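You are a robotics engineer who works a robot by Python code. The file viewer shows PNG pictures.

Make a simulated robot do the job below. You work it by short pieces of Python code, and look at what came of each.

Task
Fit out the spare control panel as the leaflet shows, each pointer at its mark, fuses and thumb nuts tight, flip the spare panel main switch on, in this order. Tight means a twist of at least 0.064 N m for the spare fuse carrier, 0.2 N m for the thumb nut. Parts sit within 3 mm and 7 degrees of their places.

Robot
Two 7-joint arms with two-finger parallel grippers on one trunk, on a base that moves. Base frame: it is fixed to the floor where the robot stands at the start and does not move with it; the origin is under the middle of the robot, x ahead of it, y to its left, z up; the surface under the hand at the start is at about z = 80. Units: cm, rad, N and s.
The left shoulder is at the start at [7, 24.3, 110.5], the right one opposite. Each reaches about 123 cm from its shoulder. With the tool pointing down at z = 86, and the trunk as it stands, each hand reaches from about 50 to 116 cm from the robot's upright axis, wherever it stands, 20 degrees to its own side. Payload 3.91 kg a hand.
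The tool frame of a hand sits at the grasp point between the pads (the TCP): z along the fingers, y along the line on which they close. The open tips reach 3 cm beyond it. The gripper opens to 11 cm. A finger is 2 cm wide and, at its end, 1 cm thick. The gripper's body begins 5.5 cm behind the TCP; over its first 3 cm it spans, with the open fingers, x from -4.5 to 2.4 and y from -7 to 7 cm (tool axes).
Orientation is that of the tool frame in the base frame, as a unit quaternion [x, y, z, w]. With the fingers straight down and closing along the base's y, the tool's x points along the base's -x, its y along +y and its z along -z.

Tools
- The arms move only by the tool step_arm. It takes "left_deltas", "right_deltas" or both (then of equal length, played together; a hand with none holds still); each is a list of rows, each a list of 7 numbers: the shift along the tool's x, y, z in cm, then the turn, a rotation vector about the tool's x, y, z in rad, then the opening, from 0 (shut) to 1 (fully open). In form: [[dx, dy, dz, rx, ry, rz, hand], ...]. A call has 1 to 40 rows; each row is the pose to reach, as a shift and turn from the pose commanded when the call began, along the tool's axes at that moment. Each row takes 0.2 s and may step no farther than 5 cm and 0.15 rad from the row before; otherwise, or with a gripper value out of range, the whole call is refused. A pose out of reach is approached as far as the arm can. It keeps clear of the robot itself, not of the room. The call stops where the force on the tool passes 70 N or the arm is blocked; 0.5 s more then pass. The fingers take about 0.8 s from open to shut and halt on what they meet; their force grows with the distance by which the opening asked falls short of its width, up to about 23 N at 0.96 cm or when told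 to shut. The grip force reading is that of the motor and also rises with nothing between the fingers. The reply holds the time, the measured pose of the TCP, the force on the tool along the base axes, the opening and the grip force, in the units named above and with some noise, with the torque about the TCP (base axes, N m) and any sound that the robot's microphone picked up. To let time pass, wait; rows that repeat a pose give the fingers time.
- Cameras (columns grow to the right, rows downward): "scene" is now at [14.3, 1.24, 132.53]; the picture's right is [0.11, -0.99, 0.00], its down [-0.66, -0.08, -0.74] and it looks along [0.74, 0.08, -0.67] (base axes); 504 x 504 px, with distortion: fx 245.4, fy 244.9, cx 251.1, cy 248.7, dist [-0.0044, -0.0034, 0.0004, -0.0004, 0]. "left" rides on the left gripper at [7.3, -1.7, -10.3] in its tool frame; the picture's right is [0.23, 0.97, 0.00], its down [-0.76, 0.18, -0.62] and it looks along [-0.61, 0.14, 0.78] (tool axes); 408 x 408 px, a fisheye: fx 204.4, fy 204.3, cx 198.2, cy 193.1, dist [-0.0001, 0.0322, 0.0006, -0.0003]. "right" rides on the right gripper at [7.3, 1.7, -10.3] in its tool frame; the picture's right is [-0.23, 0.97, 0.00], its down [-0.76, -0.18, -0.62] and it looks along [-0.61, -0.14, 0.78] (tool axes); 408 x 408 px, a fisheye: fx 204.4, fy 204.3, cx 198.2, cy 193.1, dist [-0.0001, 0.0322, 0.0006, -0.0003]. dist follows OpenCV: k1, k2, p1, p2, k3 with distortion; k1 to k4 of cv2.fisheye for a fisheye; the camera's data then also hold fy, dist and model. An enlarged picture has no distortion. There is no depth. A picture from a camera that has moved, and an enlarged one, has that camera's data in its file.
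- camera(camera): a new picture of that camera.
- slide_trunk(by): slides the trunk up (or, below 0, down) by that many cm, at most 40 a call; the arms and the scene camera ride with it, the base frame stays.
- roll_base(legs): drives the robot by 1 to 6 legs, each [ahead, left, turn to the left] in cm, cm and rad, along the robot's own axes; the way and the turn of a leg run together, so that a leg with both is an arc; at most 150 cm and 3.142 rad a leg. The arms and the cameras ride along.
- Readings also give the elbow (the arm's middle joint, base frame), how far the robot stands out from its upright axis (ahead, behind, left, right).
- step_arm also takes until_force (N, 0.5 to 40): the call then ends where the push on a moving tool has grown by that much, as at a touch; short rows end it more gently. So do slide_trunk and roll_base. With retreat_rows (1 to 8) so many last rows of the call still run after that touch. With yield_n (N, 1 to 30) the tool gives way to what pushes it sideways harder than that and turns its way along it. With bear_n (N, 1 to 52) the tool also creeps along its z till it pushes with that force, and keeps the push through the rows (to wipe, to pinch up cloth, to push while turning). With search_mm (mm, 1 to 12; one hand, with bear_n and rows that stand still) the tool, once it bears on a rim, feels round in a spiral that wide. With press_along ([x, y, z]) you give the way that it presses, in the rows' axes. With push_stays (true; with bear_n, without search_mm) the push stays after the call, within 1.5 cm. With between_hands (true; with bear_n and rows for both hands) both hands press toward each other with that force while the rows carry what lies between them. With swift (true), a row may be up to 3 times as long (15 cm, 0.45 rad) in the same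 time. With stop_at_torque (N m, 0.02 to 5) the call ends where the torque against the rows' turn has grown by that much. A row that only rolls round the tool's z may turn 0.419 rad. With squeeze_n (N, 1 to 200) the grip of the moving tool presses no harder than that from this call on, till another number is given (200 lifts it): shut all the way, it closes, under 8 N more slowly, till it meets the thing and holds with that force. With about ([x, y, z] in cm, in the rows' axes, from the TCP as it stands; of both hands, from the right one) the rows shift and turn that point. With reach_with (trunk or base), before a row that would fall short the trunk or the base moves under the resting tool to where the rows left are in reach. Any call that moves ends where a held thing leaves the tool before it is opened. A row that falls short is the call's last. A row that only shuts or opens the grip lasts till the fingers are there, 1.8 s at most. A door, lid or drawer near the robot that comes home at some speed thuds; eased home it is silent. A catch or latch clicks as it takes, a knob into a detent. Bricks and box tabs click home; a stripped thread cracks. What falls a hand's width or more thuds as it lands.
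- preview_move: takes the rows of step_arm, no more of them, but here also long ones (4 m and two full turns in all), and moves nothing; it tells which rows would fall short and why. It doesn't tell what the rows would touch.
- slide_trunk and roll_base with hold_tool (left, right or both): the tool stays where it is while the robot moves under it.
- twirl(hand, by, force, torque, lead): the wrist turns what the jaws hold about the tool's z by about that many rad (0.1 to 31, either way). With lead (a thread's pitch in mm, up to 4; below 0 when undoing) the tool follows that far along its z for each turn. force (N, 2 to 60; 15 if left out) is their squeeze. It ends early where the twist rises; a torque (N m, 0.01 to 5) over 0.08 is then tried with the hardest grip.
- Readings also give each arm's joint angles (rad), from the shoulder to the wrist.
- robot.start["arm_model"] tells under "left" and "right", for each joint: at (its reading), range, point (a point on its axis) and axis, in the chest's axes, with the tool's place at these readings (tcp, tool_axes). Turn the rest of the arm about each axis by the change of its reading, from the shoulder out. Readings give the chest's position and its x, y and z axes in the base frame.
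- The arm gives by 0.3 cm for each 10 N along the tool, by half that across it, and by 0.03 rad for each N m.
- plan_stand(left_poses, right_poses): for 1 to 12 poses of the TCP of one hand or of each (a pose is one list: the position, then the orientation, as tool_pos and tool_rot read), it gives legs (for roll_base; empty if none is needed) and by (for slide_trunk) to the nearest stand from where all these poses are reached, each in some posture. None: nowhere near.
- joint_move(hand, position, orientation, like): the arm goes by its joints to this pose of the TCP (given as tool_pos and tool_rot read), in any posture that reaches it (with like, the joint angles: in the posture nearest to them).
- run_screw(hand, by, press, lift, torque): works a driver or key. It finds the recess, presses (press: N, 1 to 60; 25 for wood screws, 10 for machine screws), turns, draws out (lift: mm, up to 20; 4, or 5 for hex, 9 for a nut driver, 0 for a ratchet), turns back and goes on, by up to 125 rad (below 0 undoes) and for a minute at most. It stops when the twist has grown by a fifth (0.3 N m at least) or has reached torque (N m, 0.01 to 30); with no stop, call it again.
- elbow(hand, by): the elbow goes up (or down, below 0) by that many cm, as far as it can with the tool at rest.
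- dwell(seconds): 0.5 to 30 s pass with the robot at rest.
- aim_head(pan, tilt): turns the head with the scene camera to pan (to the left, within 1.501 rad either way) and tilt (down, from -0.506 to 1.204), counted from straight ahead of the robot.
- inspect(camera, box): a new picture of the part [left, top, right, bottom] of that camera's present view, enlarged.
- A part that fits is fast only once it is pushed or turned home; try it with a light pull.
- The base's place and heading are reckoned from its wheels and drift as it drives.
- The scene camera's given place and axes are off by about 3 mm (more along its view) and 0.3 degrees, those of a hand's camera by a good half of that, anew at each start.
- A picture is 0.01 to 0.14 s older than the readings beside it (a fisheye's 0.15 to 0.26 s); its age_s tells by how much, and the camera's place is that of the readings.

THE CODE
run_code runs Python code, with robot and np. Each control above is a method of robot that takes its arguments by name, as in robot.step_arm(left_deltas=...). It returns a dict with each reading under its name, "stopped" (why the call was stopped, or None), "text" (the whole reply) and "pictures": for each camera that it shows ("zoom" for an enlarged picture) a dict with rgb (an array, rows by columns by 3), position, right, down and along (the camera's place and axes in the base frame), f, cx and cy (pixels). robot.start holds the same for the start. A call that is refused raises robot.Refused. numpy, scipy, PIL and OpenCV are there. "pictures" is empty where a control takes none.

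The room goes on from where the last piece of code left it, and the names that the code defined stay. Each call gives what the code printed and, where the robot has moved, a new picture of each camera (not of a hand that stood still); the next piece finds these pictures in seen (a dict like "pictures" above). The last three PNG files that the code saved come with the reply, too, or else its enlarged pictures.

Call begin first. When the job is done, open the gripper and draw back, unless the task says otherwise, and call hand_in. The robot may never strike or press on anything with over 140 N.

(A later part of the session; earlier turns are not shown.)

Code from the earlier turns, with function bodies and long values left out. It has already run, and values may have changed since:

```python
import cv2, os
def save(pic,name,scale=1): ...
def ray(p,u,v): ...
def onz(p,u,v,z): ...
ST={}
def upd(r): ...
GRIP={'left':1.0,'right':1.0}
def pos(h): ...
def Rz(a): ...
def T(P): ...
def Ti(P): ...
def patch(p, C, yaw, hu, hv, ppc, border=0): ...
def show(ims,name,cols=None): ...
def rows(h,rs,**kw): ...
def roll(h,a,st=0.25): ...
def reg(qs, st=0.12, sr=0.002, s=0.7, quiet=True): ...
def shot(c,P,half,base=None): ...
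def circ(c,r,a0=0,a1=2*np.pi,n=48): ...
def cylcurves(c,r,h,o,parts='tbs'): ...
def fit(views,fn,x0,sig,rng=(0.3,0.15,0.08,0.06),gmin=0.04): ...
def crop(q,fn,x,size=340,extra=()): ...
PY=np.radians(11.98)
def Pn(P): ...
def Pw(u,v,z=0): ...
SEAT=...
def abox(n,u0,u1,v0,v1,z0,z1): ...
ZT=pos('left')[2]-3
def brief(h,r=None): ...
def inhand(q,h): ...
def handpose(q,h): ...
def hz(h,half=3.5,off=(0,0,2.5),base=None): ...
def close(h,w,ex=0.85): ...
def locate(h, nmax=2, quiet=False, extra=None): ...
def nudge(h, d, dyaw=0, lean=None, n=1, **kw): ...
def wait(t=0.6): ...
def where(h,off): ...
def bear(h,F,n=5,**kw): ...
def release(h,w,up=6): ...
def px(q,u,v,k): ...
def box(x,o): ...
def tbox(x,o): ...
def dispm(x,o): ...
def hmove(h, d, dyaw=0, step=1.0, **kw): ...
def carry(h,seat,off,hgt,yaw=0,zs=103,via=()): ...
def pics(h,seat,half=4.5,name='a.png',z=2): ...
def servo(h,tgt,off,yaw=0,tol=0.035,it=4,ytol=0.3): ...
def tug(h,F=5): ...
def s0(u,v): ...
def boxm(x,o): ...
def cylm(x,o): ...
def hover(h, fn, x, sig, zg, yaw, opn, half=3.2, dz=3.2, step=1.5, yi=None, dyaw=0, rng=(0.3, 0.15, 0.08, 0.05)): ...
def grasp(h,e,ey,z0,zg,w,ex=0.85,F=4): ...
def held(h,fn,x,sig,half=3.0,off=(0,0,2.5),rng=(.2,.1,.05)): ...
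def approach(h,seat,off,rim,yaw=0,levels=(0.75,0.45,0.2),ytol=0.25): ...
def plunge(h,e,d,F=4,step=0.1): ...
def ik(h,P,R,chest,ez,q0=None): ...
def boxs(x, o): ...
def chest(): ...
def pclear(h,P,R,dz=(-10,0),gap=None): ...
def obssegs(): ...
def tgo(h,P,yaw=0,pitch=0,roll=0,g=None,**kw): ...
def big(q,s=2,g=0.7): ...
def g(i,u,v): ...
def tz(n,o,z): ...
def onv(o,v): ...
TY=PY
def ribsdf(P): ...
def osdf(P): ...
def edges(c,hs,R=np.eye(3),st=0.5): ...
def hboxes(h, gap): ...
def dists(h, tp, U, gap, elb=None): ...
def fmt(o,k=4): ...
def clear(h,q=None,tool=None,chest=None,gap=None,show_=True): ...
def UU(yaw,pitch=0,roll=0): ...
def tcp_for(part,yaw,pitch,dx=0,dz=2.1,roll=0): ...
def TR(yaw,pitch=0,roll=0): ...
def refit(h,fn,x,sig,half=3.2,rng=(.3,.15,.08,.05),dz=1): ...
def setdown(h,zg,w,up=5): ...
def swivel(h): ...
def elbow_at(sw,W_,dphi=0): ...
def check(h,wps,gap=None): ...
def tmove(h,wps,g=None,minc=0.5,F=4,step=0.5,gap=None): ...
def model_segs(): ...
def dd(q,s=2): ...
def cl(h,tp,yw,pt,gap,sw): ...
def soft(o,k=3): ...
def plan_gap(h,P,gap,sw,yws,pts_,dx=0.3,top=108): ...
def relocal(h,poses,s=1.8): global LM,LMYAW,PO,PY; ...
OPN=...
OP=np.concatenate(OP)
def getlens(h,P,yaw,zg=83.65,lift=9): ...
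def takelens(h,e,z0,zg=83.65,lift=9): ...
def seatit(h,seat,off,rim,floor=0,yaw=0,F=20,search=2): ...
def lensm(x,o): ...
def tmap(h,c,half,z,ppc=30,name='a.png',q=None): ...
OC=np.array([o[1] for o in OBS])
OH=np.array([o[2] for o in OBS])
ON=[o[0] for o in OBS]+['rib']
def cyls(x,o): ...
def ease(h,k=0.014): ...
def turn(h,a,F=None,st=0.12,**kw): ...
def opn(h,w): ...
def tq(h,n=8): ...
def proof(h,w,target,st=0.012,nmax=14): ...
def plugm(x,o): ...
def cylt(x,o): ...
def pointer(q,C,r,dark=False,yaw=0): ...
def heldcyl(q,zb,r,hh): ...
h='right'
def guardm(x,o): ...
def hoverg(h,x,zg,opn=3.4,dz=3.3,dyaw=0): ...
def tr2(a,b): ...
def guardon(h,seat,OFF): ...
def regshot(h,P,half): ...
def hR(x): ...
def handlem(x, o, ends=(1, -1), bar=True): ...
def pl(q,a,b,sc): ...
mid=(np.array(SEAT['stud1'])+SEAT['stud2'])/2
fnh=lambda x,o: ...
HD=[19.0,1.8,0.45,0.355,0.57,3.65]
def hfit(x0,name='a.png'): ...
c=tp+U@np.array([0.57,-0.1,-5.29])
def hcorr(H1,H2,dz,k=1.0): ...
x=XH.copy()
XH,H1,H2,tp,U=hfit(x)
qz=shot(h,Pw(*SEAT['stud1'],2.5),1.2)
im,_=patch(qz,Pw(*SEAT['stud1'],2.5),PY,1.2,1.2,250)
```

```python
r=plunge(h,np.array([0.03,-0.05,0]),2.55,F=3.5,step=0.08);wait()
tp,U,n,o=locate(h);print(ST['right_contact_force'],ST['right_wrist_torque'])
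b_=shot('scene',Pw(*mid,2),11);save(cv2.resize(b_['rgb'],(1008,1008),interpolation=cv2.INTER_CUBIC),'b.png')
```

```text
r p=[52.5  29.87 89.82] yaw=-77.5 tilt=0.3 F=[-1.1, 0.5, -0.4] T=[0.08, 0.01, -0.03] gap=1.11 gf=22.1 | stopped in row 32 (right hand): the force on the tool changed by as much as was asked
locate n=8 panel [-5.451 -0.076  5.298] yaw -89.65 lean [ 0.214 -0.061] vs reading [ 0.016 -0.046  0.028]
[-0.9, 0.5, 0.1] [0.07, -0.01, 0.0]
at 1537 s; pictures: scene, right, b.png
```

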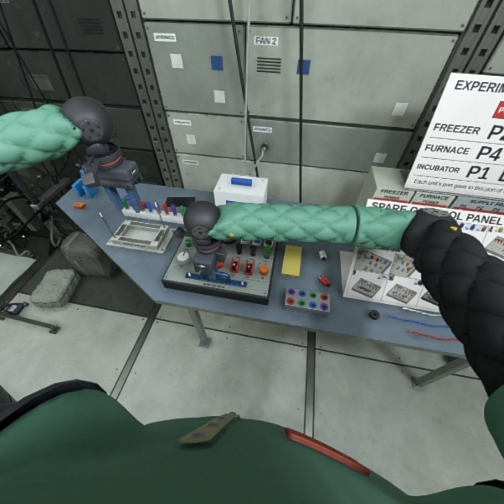

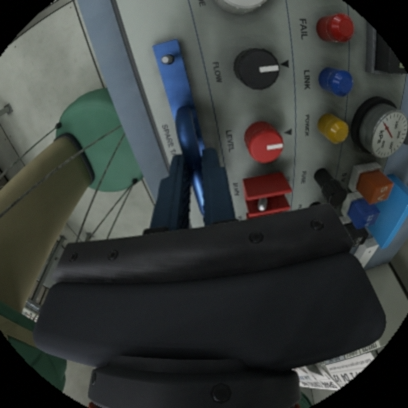

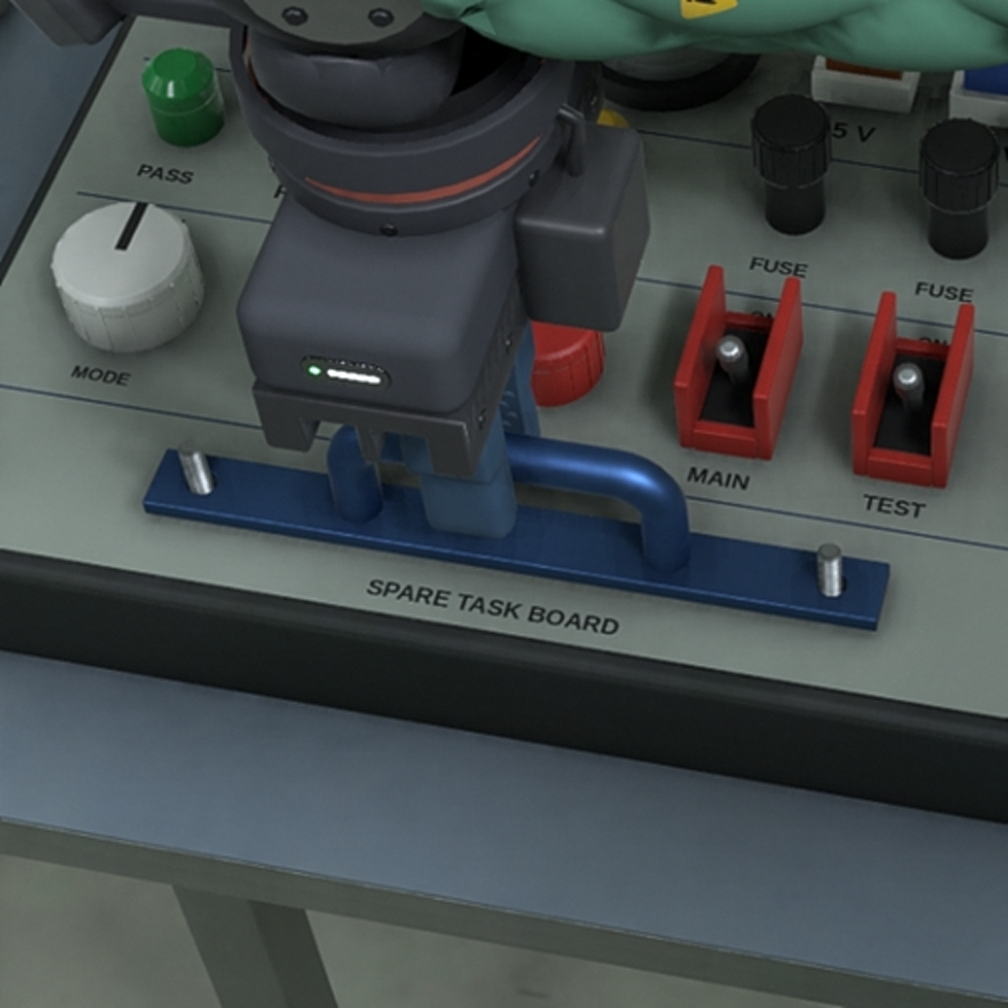

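```python
r=bear(h,6,5);rows(h,[[0,0,-0.12,0,0,0,GRIP[h]]]*2);release(h,2.4,7);wait()
b_=shot('scene',Pw(*mid,2),11);save(cv2.resize(b_['rgb'],(1008,1008),interpolation=cv2.INTER_CUBIC),'b.png')
```

```text
r p=[52.5  29.86 89.8 ] yaw=-77.5 tilt=0.3 F=[-1.2, -0.5, 5.6] T=[0.09, 0.01, -0.06] gap=1.11 gf=22.1
r p=[52.51 29.73 96.53] yaw=-77.5 tilt=0.3 F=[0.7, 0.2, 0.2] T=[0.01, 0.01, 0.0] gap=2.41 gf=0.0
at 1543 s; pictures: scene, right, b.png
```

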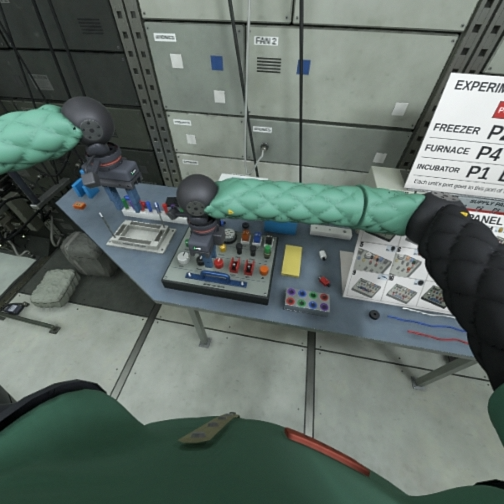

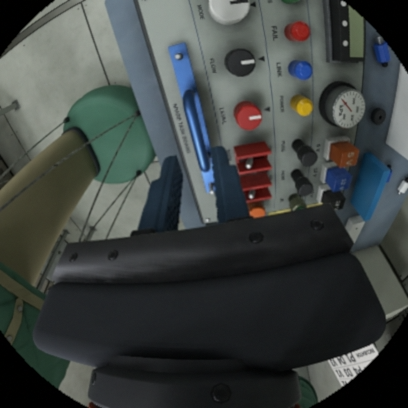

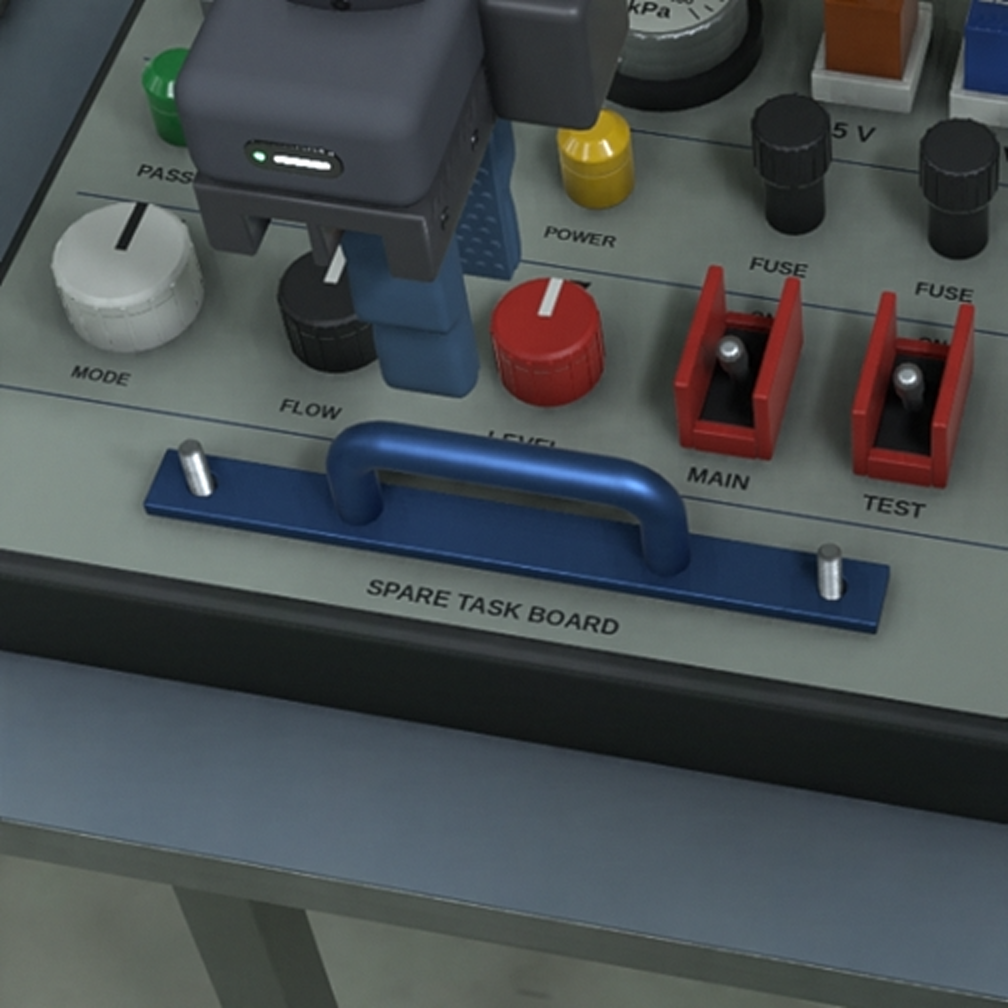

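```python
tmove(h,[([-6,35,103],(-70,0)),([-8,10,104],(-20,0)),([-8,-15,104],(0,0)),([-10,-45,106],(0,0))],F=0,step=3)
h='left'
tmove(h,[([8,45,104],(0,0)),([17,38,100],(0,0))],F=0,step=3,g=3.6/11);wait()
NV=[shot(h,Ti([25,37,81]),7)]
tmap(h,(24,37),7,80,ppc=50,name='a.png',q=NV[0])
sN=shot('scene',Ti([26,38,85]),12);save(cv2.resize(sN['rgb'],(1008,1008),interpolation=cv2.INTER_CUBIC),'b.png')
```

```text
path worst at [-4.587 39.414 97.24 ] fore-leaflet 6.6, rail-coldbox 26.7, cam-rod2 27.6, fing-vials 28.3
[-10.464 -44.834 106.22 ] elbow [-59.196 -57.894 128.21 ] sw 86 clear r fing-leaflet 19.2, motor-leaflet 20.6, rail-leaflet 22.1, neck-leaflet 23.9
 path worst at [ 17.  38. 100.] fing-coldbox 9.0, motor-coldbox 11.2, rail-coldbox 12.1, neck-coldbox 14.9
[16.993 38.072 99.74 ] elbow [-10.772  80.131 115.52 ] sw -100 clear l fing-coldbox 9.0, motor-coldbox 11.0, rail-coldbox 11.9, neck-coldbox 14.7
at 1556 s; pictures: scene, right, left, a.png, b.png
```

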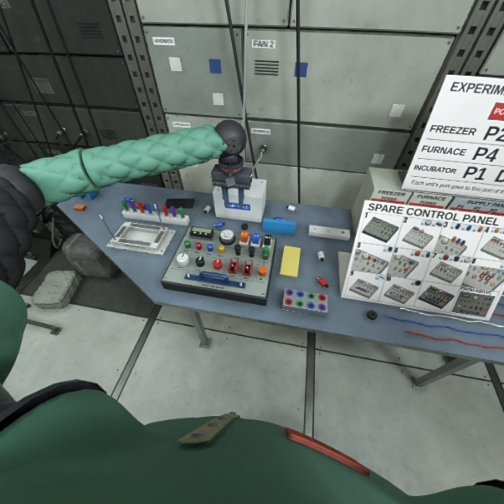

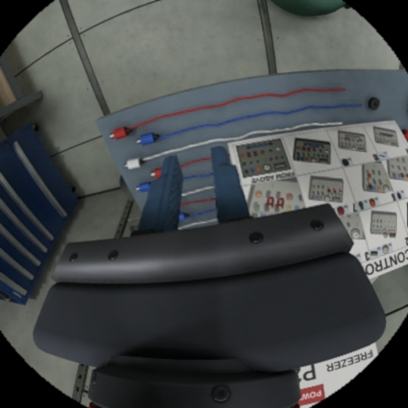

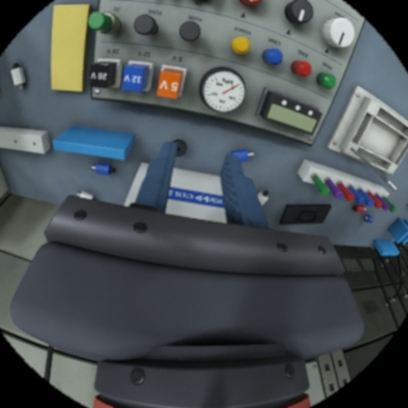

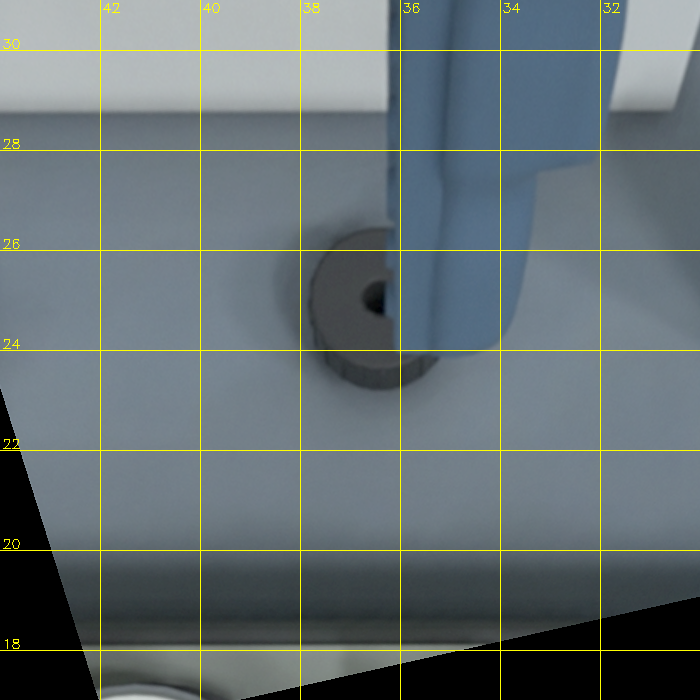

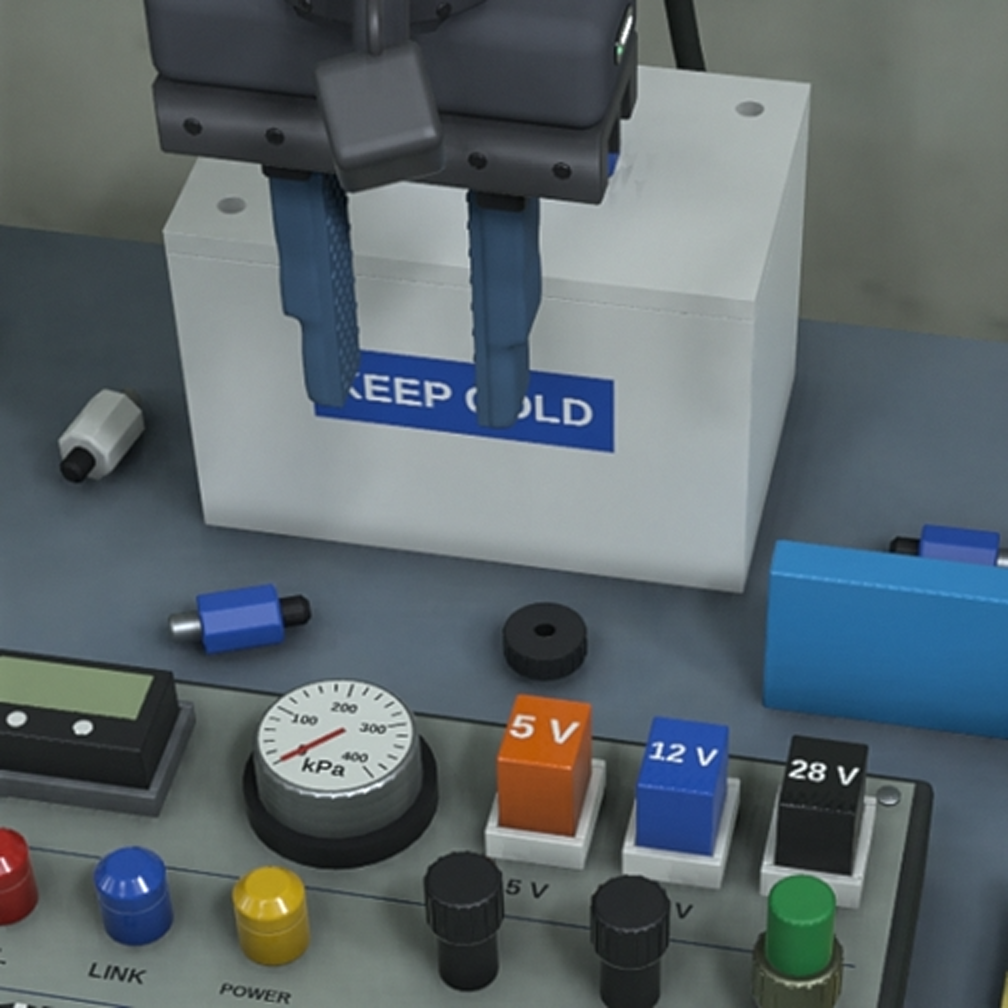

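```python
sN2=reg([sN],st=0.3,sr=0.005)[0][0]
def onu(q,a,b,u0):
    o,d=ray(q,a,b);o=T(o);d=Rz(-TY)@d;return o+d*(u0-o[0])/d[0]
for nm,(a,b) in dict(tl=(165,230),tr=(755,297),bl=(206,525),br=(742,590)).items(): print(nm,onu(sN2,a/2,b/2,28.8))
print('blue block',T(onz(sN2,767/2,706/2,ZT)),'relay top',T(onz(sN2,550/2,725/2,88.3)), 'plug',T(onz(sN2,305/2,610/2,ZT+0.8)))
print(TR(0,12)[:,2],Rz(-TY)@TR(0,12)[:,2])
```

```text
tl [28.8   49.196 92.211]
tr [28.8   30.514 92.3  ]
bl [28.8   49.244 79.954]
br [28.8   30.552 80.173]
blue block [23.692 28.885 80.02 ] relay top [13.602 33.801 88.3  ] plug [24.449 44.492 80.82 ]
[ 0.203  0.043 -0.978] [ 0.208  0.    -0.978]
at 1556 s; pictures: none, as the robot has not moved
```

```python
i=list(ON).index('coldbox');nb=abox('coldbox',28.75,39,30.4,49.3,80,92.5)
OC[i]=nb[1];OH[i]=nb[2]
keep=np.array([n!='coldbox' for n in OPN]);E_=edges(nb[1],nb[2],np.eye(3),0.6);OP=np.r_[OP[keep],E_];OPN=[n for n,k in zip(OPN,keep) if k]+['coldbox']*len(E_)
P=Ti([24.6,36.4,ZT+1.1]);xn,s=fit([sN2],cylt,[*P,1.35,1.1],[.5,.5,0,.1,.2],rng=(.3,.15,.08));print(T(xn[:3]),xn[3:],s)
NP=np.array([*T(xn[:3])[:2],80.6])
for pit in (10,12,14):
    tcp=tcp_for(NP,0,pit,0,2.65);print(pit,tcp,fmt(dists(h,tcp,UU(0,pit),3.6,T(ST['left_elbow']))),'lowest tip',tcp[2]-3*np.cos(np.radians(pit))-1.05*np.sin(np.radians(pit)))
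save(crop(sN2,cylt,xn,500),'a.png')
```

```text
[24.853 36.508 81.12 ] [1.372 0.926] n=92/92 med=0.015
10 [24.393 36.508 83.21 ] motor-coldbox 0.9, fing-coldbox 2.8, rail-coldbox 2.9, neck-coldbox 3.2 lowest tip 80.07298669989544
12 [24.302 36.508 83.192] motor-coldbox 1.3, fing-coldbox 2.8, rail-coldbox 3.2, neck-coldbox 3.6 lowest tip 80.0393410643845
14 [24.212 36.508 83.171] motor-coldbox 1.6, fing-coldbox 2.8, rail-coldbox 3.5, neck-coldbox 4.0 lowest tip 80.00637850542374
at 1556 s; pictures: a.png
```

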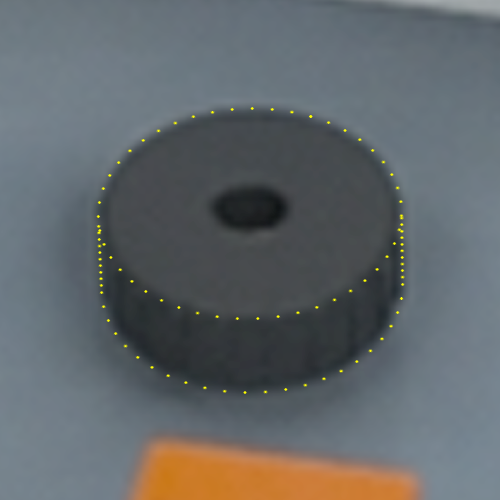

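```python
upd(robot.elbow(hand=h,by=8));wait()
PIT=12;tcp=tcp_for(np.array([24.75,36.45,80.75]),0,PIT,0,2.65);ax_=UU(0,PIT)[:,2]
tmove(h,[(tcp+ax_*13,(0,PIT))],F=0,step=2,g=3.7/11)
tmove(h,[(tcp+ax_*3.2,(0,PIT))],F=3,step=0.6,g=3.7/11);wait()
q=shot(h,xn[:3],2.6);xn2,s=fit([q],cylt,[*xn[:3],1.37,0.95],[.4,.4,0,.05,.1],rng=(.3,.15,.08,.05));print(T(xn2[:3]),xn2[3:],s)
tp,U=handpose(q,h);eh=U.T@(np.array([xn2[0],xn2[1],80.75])-tp);print('nut in hand frame',eh,'z',tp[2],pos(h)[2])
save(crop(q,cylt,xn2,500),'a.png')
```

```text
path worst at [21.496 36.45  96.058] fing-coldbox 5.7, motor-coldbox 10.9, rail-coldbox 11.1, neck-coldbox 14.2
[21.463 36.306 96.16 ] elbow [ -8.763  78.856 122.23 ] sw -87 clear l fing-coldbox 5.7, motor-coldbox 11.0, rail-coldbox 11.2, neck-coldbox 14.3
 path worst at [23.534 36.45  86.472] motor-coldbox 2.1, fing-coldbox 3.6, rail-coldbox 4.0, neck-coldbox 5.7
[23.572 36.461 86.27 ] elbow [ -7.708  76.987 117.94 ] sw -85 clear l motor-coldbox 2.0, fing-coldbox 3.5, rail-coldbox 3.9, neck-coldbox 5.6
[24.781 36.586 81.12 ] [1.436 0.853] n=91/92 med=0.008
nut in hand frame [-0.037  0.037 -5.753] z 86.38732778128048 86.27
at 1565 s; pictures: scene, left, a.png
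```

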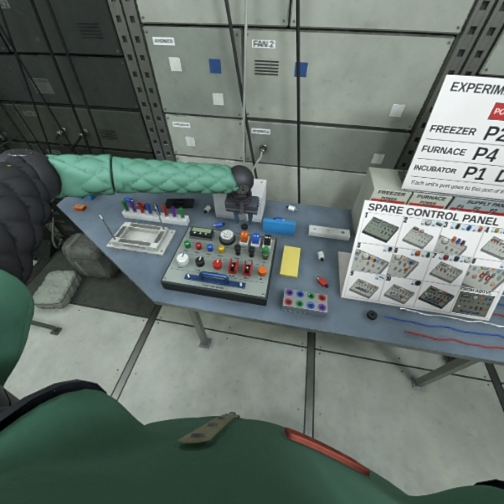

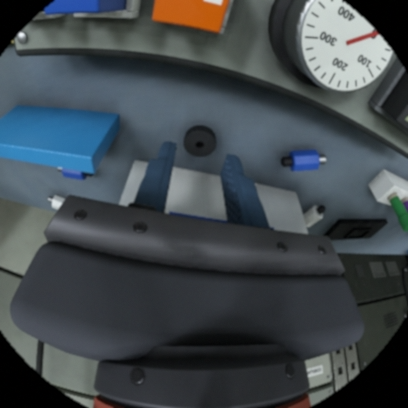

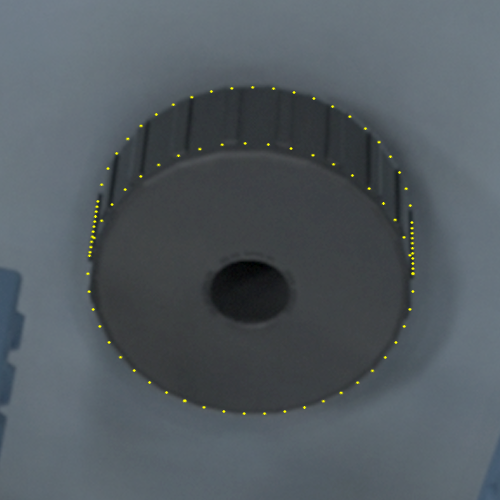

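```python
r=hmove(h,[-0.02,0.03,-3.05],step=0.25,until_force=3);brief(h,r);wait(0.5);print(T(pos(h)));clear(h)
assert not r['stopped']
close(h,2.6,0.8);wait(0.5);zN=pos(h)[2]
r=hmove(h,[0,0,3],step=0.5);wait();brief(h,r)
a_=hz(h,3,(0,0,2.7));b_=shot('scene',pos(h)-[0,0,2],3.5);show([cv2.resize(i['rgb'],(500,500)) for i in (a_,b_)],'a.png')
```

```text
l p=[81.27 32.43 83.46] yaw=12.1 tilt=11.9 F=[0.9, -0.4, -0.7] T=[-0.01, 0.0, 0.0] gap=3.69 gf=0.1
[24.262 36.632 83.45 ]
clear l motor-coldbox 1.3, fing-coldbox 2.8, rail-coldbox 3.2, neck-coldbox 3.7
l p=[81.33 32.47 83.43] yaw=12.1 tilt=11.8 F=[-0.3, 0.2, -0.4] T=[-0.01, -0.01, 0.01] gap=2.60 gf=18.7
l p=[80.59 32.19 86.34] yaw=12.1 tilt=11.8 F=[0.0, 0.5, 0.3] T=[0.02, 0.0, 0.02] gap=2.60 gf=19.5
at 1572 s; pictures: scene, left, a.png
```

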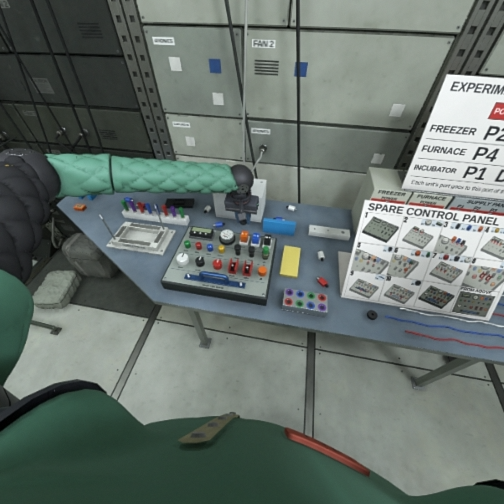

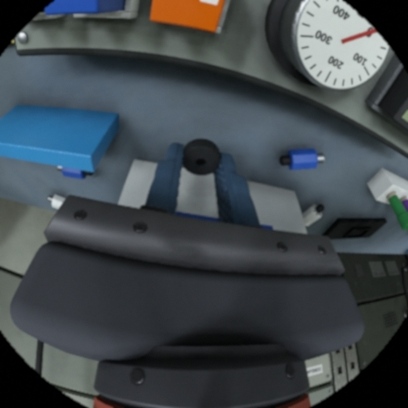

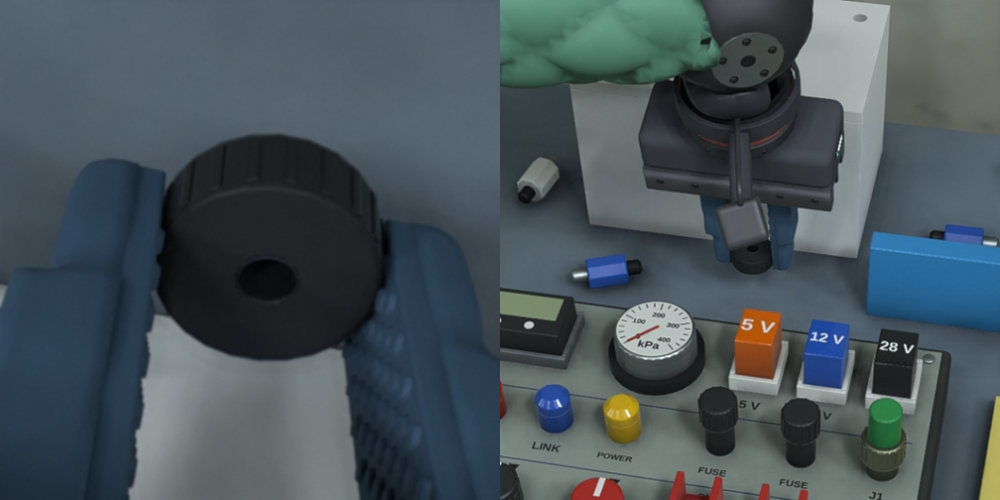

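```python
p=T(pos(h))
tmove(h,[(p+ax_*12,(0,PIT)),([10,50,99],(0,PIT)),([-1.5,65.5,97],(0,PIT)),([-1.5,65.5,85.5],(0,PIT))],F=0,step=2.5)
wait();a_=hz(h,3,(0,0,2.7))
setdown(h,83.43,3.7,up=4)
tmove(h,[([-1,65.5,86.7],(0,0))],F=0,step=1,g=3.7/11);wait()
P=Ti([-0.95,65.5,80.9]);q=shot(h,P,2.6);xn,s=fit([q],cylt,[*P,1.4,0.9],[.4,.4,0,.05,.1],rng=(.3,.15,.08,.05));print(T(xn[:3]),xn[3:],s)
show([cv2.resize(a_['rgb'],(500,500)),crop(q,cylt,xn,500)],'a.png')
```

```text
path worst at [23.363 36.526 87.243] motor-coldbox 2.5, fing-coldbox 3.7, rail-coldbox 4.1, neck-coldbox 6.3
[-1.45  65.671 85.45 ] elbow [-39.758  97.016 123.57 ] sw -76 clear l rail-rod1 11.3, fing-rod1 13.4, motor-rod1 13.7, neck-rod1 14.5
l p=[50.11 55.53 84.  ] yaw=12.1 tilt=12.0 F=[-0.6, -0.2, -0.2] T=[0.0, 0.0, -0.01] gap=2.60 gf=19.0
l p=[50.1  55.4  83.33] yaw=12.1 tilt=12.0 F=[0.6, -1.4, 0.1] T=[-0.03, 0.03, 0.0] gap=2.60 gf=19.2 | stopped in row 15 (left hand): the force on the tool changed by as much as was asked
dz -0.10000000000000853
l p=[49.26 55.19 87.24] yaw=12.1 tilt=11.9 F=[-0.6, -0.9, 0.7] T=[0.01, -0.01, 0.01] gap=3.69 gf=0.0
 path worst at [-1.  65.5 86.7] rail-rod1 10.5, motor-rod2 12.1, fing-rod1 13.1, neck-rod1 13.4
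[-0.936 65.542 86.63 ] elbow [-36.975  96.405 122.79 ] sw -79 clear l rail-rod1 10.4, motor-rod2 12.1, fing-rod1 13.1, neck-rod1 13.4
[-1.025 65.78  80.9  ] [1.423 0.814] n=92/92 med=0.009
at 1590 s; pictures: scene, left, a.png
```

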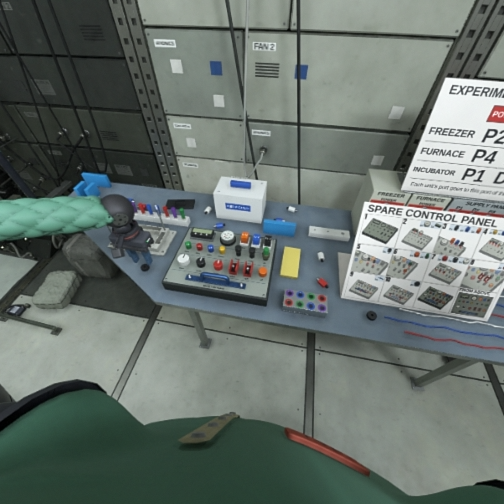

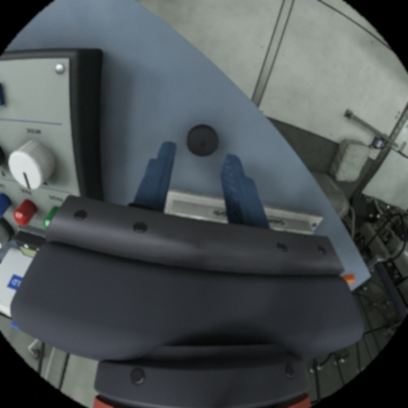

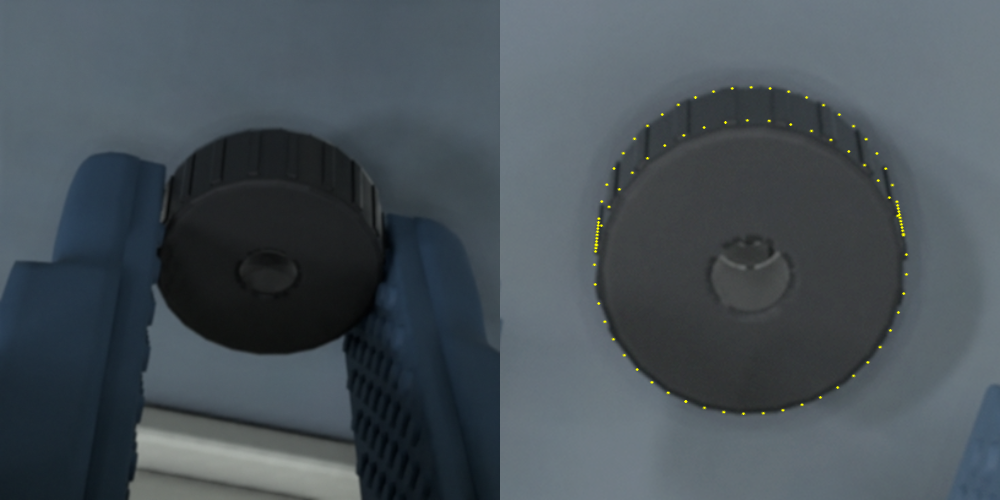

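```python
tp,U=handpose(q,h);e=U.T@(np.array([xn[0],xn[1],tp[2]])-tp);z0=(tp[2]+pos(h)[2])/2;print(e,z0)
zg=grasp(h,e,0,z0,83.22,2.6,0.85);print(zg)
hmove(h,[0,0,5],step=1);wait()
q=inhand(hz(h,2.6,(0,0,2.7)),h)
def nutm(x,o): return cylcurves(np.array([x[0],x[1],x[2]+x[4]]),x[3],x[4],o,'tbs')+[circ([x[0],x[1],x[2]+x[5]],x[6],n=20)]
xk,s=fit([q],nutm,[0,0,ZT-zg,1.4,0.88,0.97,0.36],[.3,.3,.02,.05,.1,.1,.05],rng=(.2,.1,.05));print(xk,s)
OFF=np.array([xk[0],xk[1],ZT-zg])
carry(h,SEAT['stud1'],OFF,3.6,0,zs=96);wait();c=where(h,OFF)
b_=shot('scene',Pw(*SEAT['stud1'],2.5),4)
show([crop(q,nutm,xk,500),cv2.resize(b_['rgb'],(500,500))],'a.png')
```

```text
[-0.136  0.275 -0.   ] 86.65036601861406
l p=[50.27 55.7  83.25] yaw=11.8 tilt=0.3 F=[0.1, -0.1, 0.3] T=[0.02, 0.02, -0.01] gap=2.62 gf=20.6
83.24
[ 0.206  0.074 -3.219  1.447  0.845  0.873  0.386] n=63/112 med=0.009
l p=[50.2  37.25 91.75] yaw=12.4 tilt=0.3 F=[-0.2, 0.4, 0.2] T=[0.01, 0.01, 0.02] gap=2.62 gf=21.3
clear l rail-rod2 22.1, motor-rod2 22.9, fing-rod2 24.6, neck-rod2 25.0
 part at [-5.89   7.687  3.982] n 4 yaw 0.20 F [0.0, 0.0, 0.0]
at 1602 s; pictures: scene, left, a.png
```

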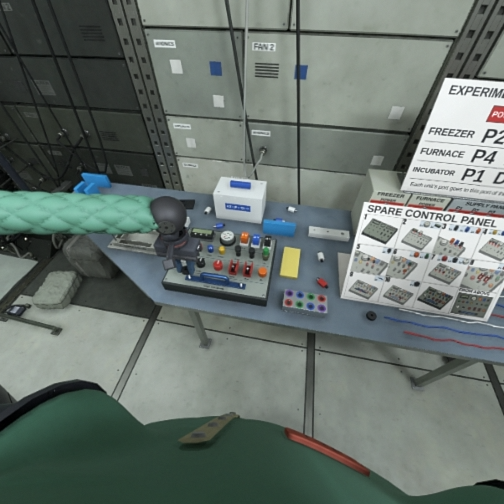

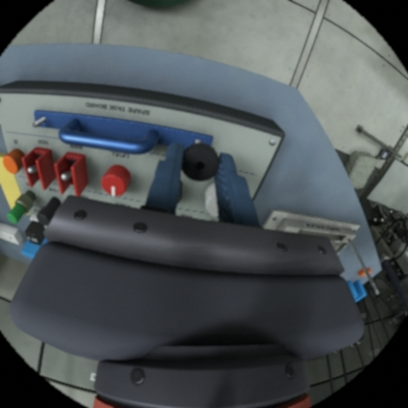

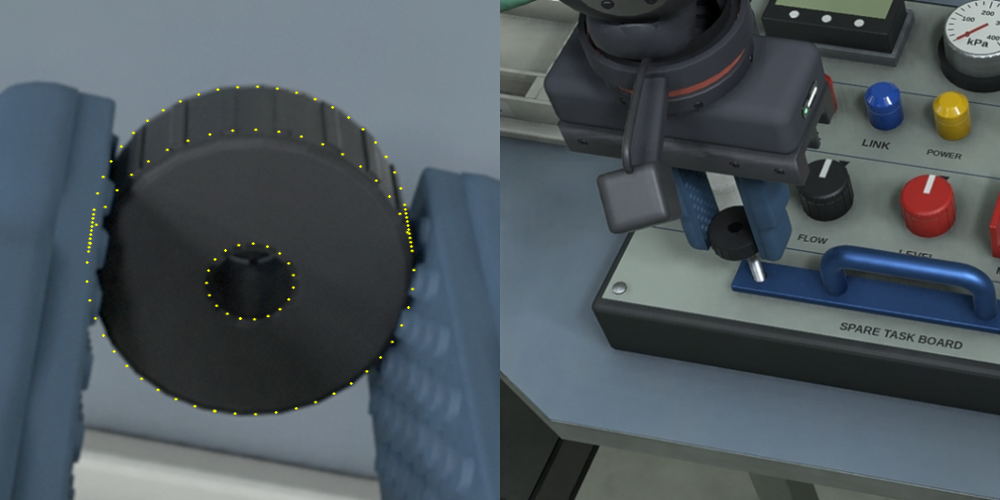

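```python
print(ST["left joints allow a turn about the tool's z of"],ST['left_joint angles'])
roll(h,-1.4);wait();clear(h)
def nfit(h,seat,off,name='a.png',dims=(1.42,0.87,0.95,0.38)):
    wait();q0=hz(h,2.6,(0,0,2.7));tp,U,n,o=locate(h,quiet=True,extra=[q0]);qh=o[-1]
    sA=shot('scene',Pw(*seat,2.5),4.0);sC=shot('scene',Pw(2,-2,0),11);oo,_,ns=reg([sA,sC],st=0.3,sr=0.005)
    c=tp+U@np.array(off);x,s=fit([qh,oo[0]],nutm,[*c,*dims],[.3,.3,.3,.03,.06,.06,.03],rng=(.2,.12,.08,.05))
    of=U.T@(np.array(x[:3])-tp);print('n',n,ns,s,'nut',Pn(x[:3]),'err',np.array(seat)-Pn(x[:3])[:2],'dims',x[3:],'off',of,'lean',np.degrees(Rz(-PY)@U[:,2])[:2])
    show([crop(qq,nutm,x,500,extra=[circ(Pw(*seat,0.42),0.29,n=12)]) for qq in(qh,oo[0])],name);return x,of
x_,of=nfit(h,SEAT['stud1'],[0.1,0.04,-3.1])
```

```text
[4.189, -1.745] [1.307, 1.189, -1.676, 2.347, 1.248, -1.388, 1.211]
clear l rail-rod2 22.1, motor-rod2 22.9, fing-rod2 24.6, neck-rod2 25.1
n 9 19 n=149/224 med=0.013 nut [-6.068  7.427  4.751] err [0.387 0.178] dims [1.419 0.867 0.831 0.343] off [-0.117  0.014 -2.556] lean [-0.135 -0.228]
at 1605 s; pictures: scene, left, a.png
```

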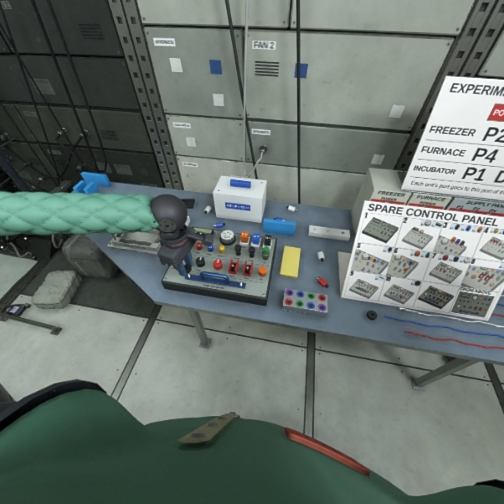

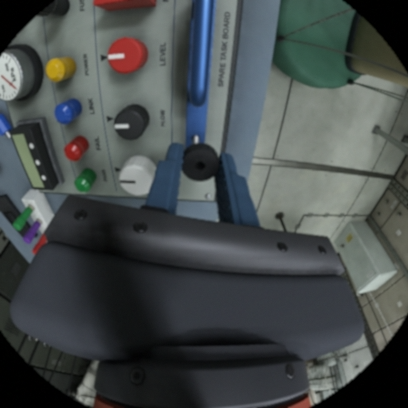

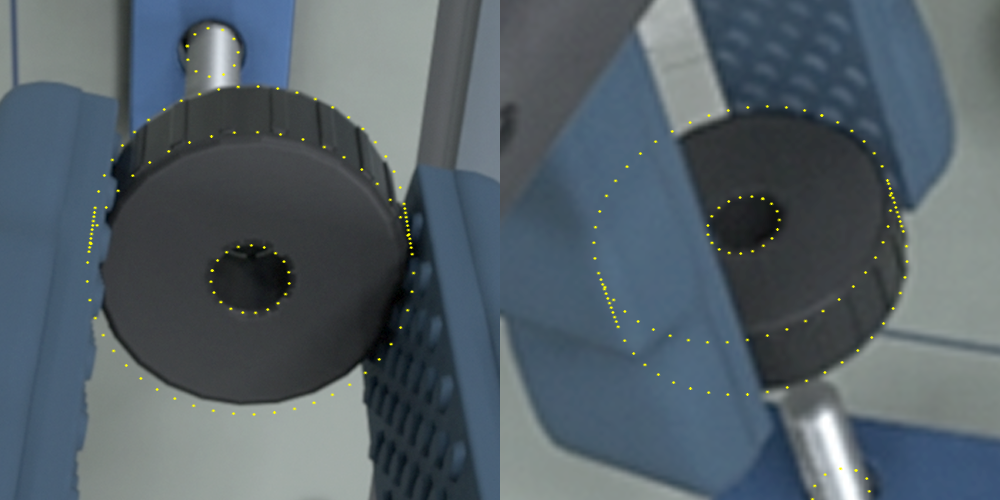

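```python
wait();q0=hz(h,2.6,(0,0,2.7));tp,U,n,o=locate(h,extra=[q0]);qh=o[-1]
sA=shot('scene',Pw(*SEAT['stud1'],3.5),4.0);sC=shot('scene',Pw(2,-2,0),11);oo,_,ns=reg([sA,sC],st=0.3,sr=0.005);qs_=oo[0]
g_=ST['left_finger_gap']/2
tips=[np.array([tp+U@[a,s*(g_+b),-3.0] for a in np.linspace(-1,1,9) for b in (0,1.0)]) for s in(1,-1)]
ims=[]
for z_,r_ in ((-3.2,1.38),(-2.9,1.35)):
    c=tp+U@np.array([0.1,0.03,z_]);x,s=fit([qh,qs_],nutm,[*c,r_,0.9,1.0,0.35],[.3,.3,.3,.1,.1,.1,.05],rng=(.1,.08,.05))
    print(s,Pn(x[:3]),x[3:],U.T@(np.array(x[:3])-tp))
    ims+=[crop(qq,nutm,x,450,extra=tips) for qq in(qh,qs_)]
show(ims,'a.png');save(cv2.resize(qs_['rgb'],(1008,1008),interpolation=cv2.INTER_CUBIC),'b.png')
```

```text
locate n=9 panel [-6.042  7.532  7.308] yaw 80.30 lean [-0.135 -0.229] vs reading [ 0.049 -0.042 -0.052]
n=129/224 med=0.011 [-6.093  7.664  4.108] [1.369 1.102 1.067 0.352] [ 0.108  0.078 -3.2  ]
n=160/224 med=0.016 [-6.072  7.468  4.552] [1.365 0.942 0.969 0.336] [-0.08   0.023 -2.755]
at 1606 s; pictures: scene, a.png, b.png
```

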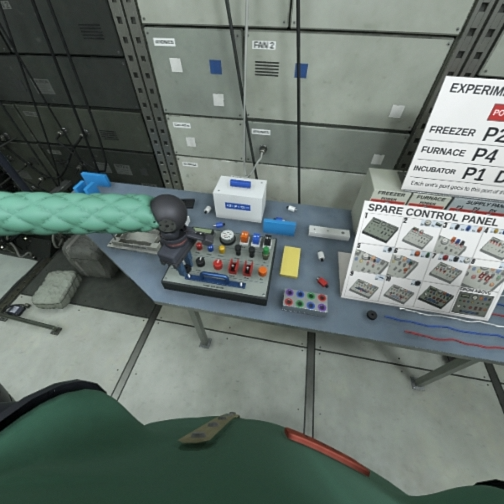

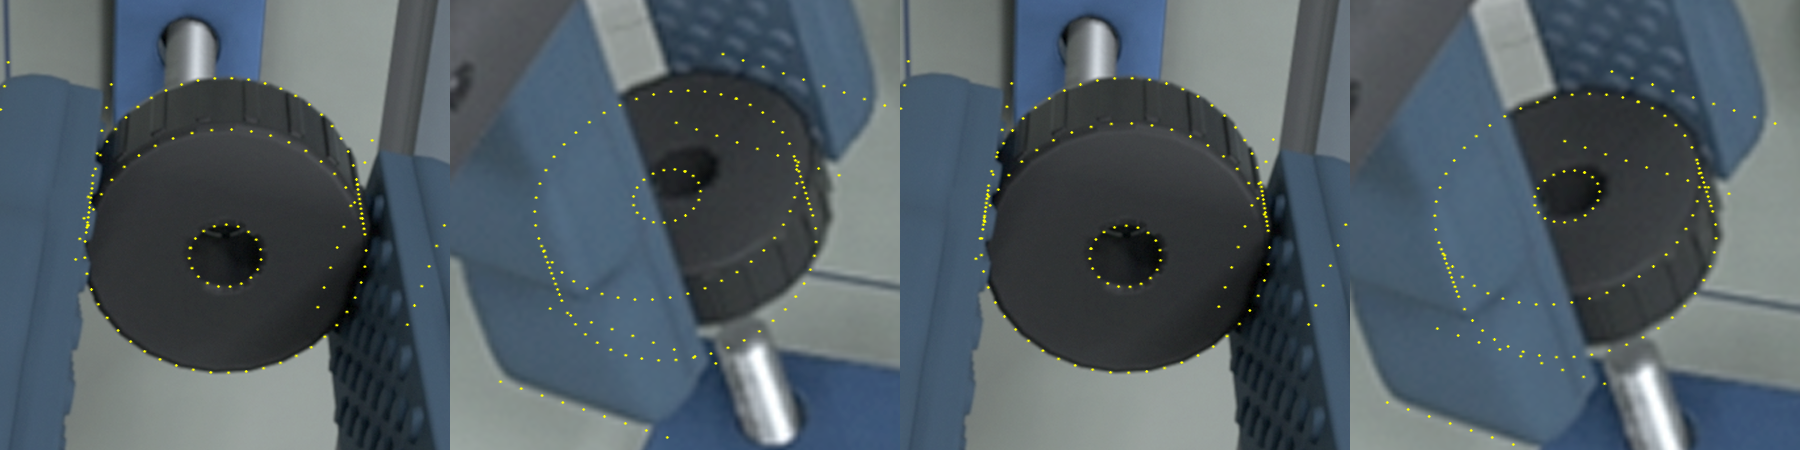

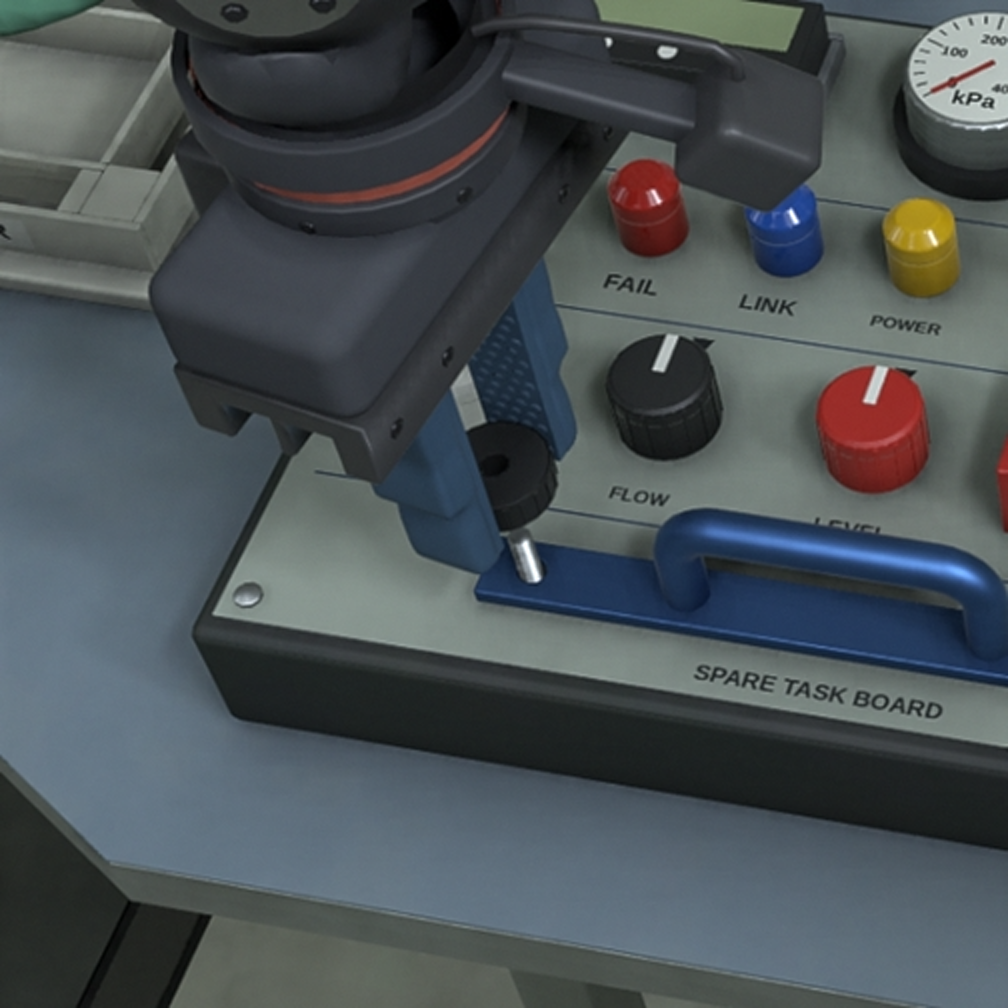

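```python
OFF=np.array([0.04,0.04,-3.1]);YN=80.3
cur=where(h,OFF);nudge(h,[SEAT['stud1'][0]-cur[0],SEAT['stud1'][1]-cur[1],3.3-cur[2]],n=3)
e,cur=approach(h,SEAT['stud1'],OFF,2.2,YN)
r=plunge(h,e,1.2,F=3,step=0.07);c=where(h,OFF)
pics(h,SEAT['stud1'],3.0,z=2.5)
```

```text
part at [-6.067  7.59   4.208] n 9 yaw 80.30 F [0.3, -0.2, -0.2]
 n=9 err [ 0.008 -0.035] above rim 1.06 yaw -0.01 lean [-0.143 -0.251]
 n=9 err [-0.035  0.066] above rim 0.79 yaw -0.01 lean [-0.159 -0.239]
 n=9 err [ 0.022 -0.014] above rim 0.50 yaw -0.01 lean [-0.152 -0.248]
 n=9 err [-0.003 -0.007] above rim 0.09 yaw -0.01 lean [-0.164 -0.203]
l p=[50.67 37.27 89.93] yaw=92.6 tilt=0.3 F=[-0.6, 0.8, 0.5] T=[0.04, -0.01, -0.01] gap=2.62 gf=20.8 | stopped in row 3 (left hand): the force on the tool changed by as much as was asked
 part at [-5.698  7.628  2.204] n 9 yaw 80.31 F [0.8, 1.8, 0.8]
at 1614 s; pictures: scene, left, a.png
```

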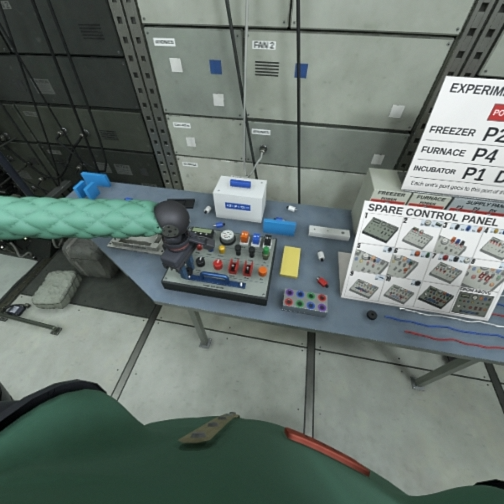

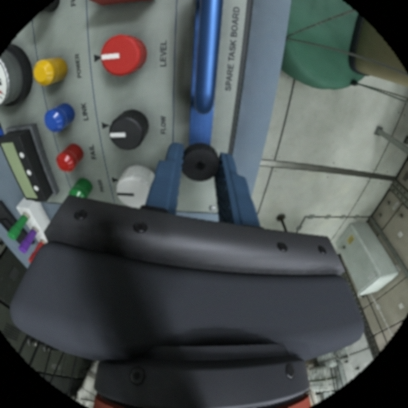

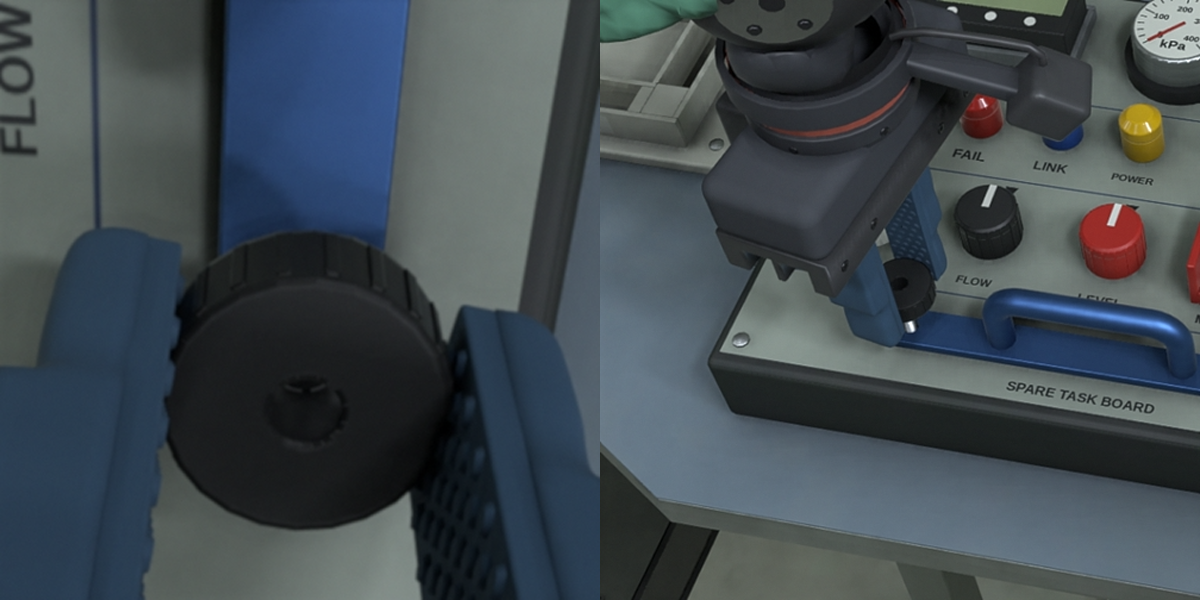

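```python
nudge(h,[0.0,0.04,0]);print(wait(0.8)[h+'_contact_force'])
r=bear(h,4,8);c=where(h,OFF);print(wait(0.8)[h+'_contact_force'])
pics(h,SEAT['stud1'],2.5,z=2.0)
```

```text
[0.1, -0.3, -0.7]
l p=[50.56 37.32 89.25] yaw=92.6 tilt=0.5 F=[-0.9, 3.7, 0.9] T=[0.11, 0.0, 0.02] gap=2.62 gf=20.4
 part at [-5.707  7.746  1.597] n 8 yaw 80.33 F [-1.2, 4.1, 0.6]
[0.2, 3.8, 0.1]
at 1618 s; pictures: scene, left, a.png
```

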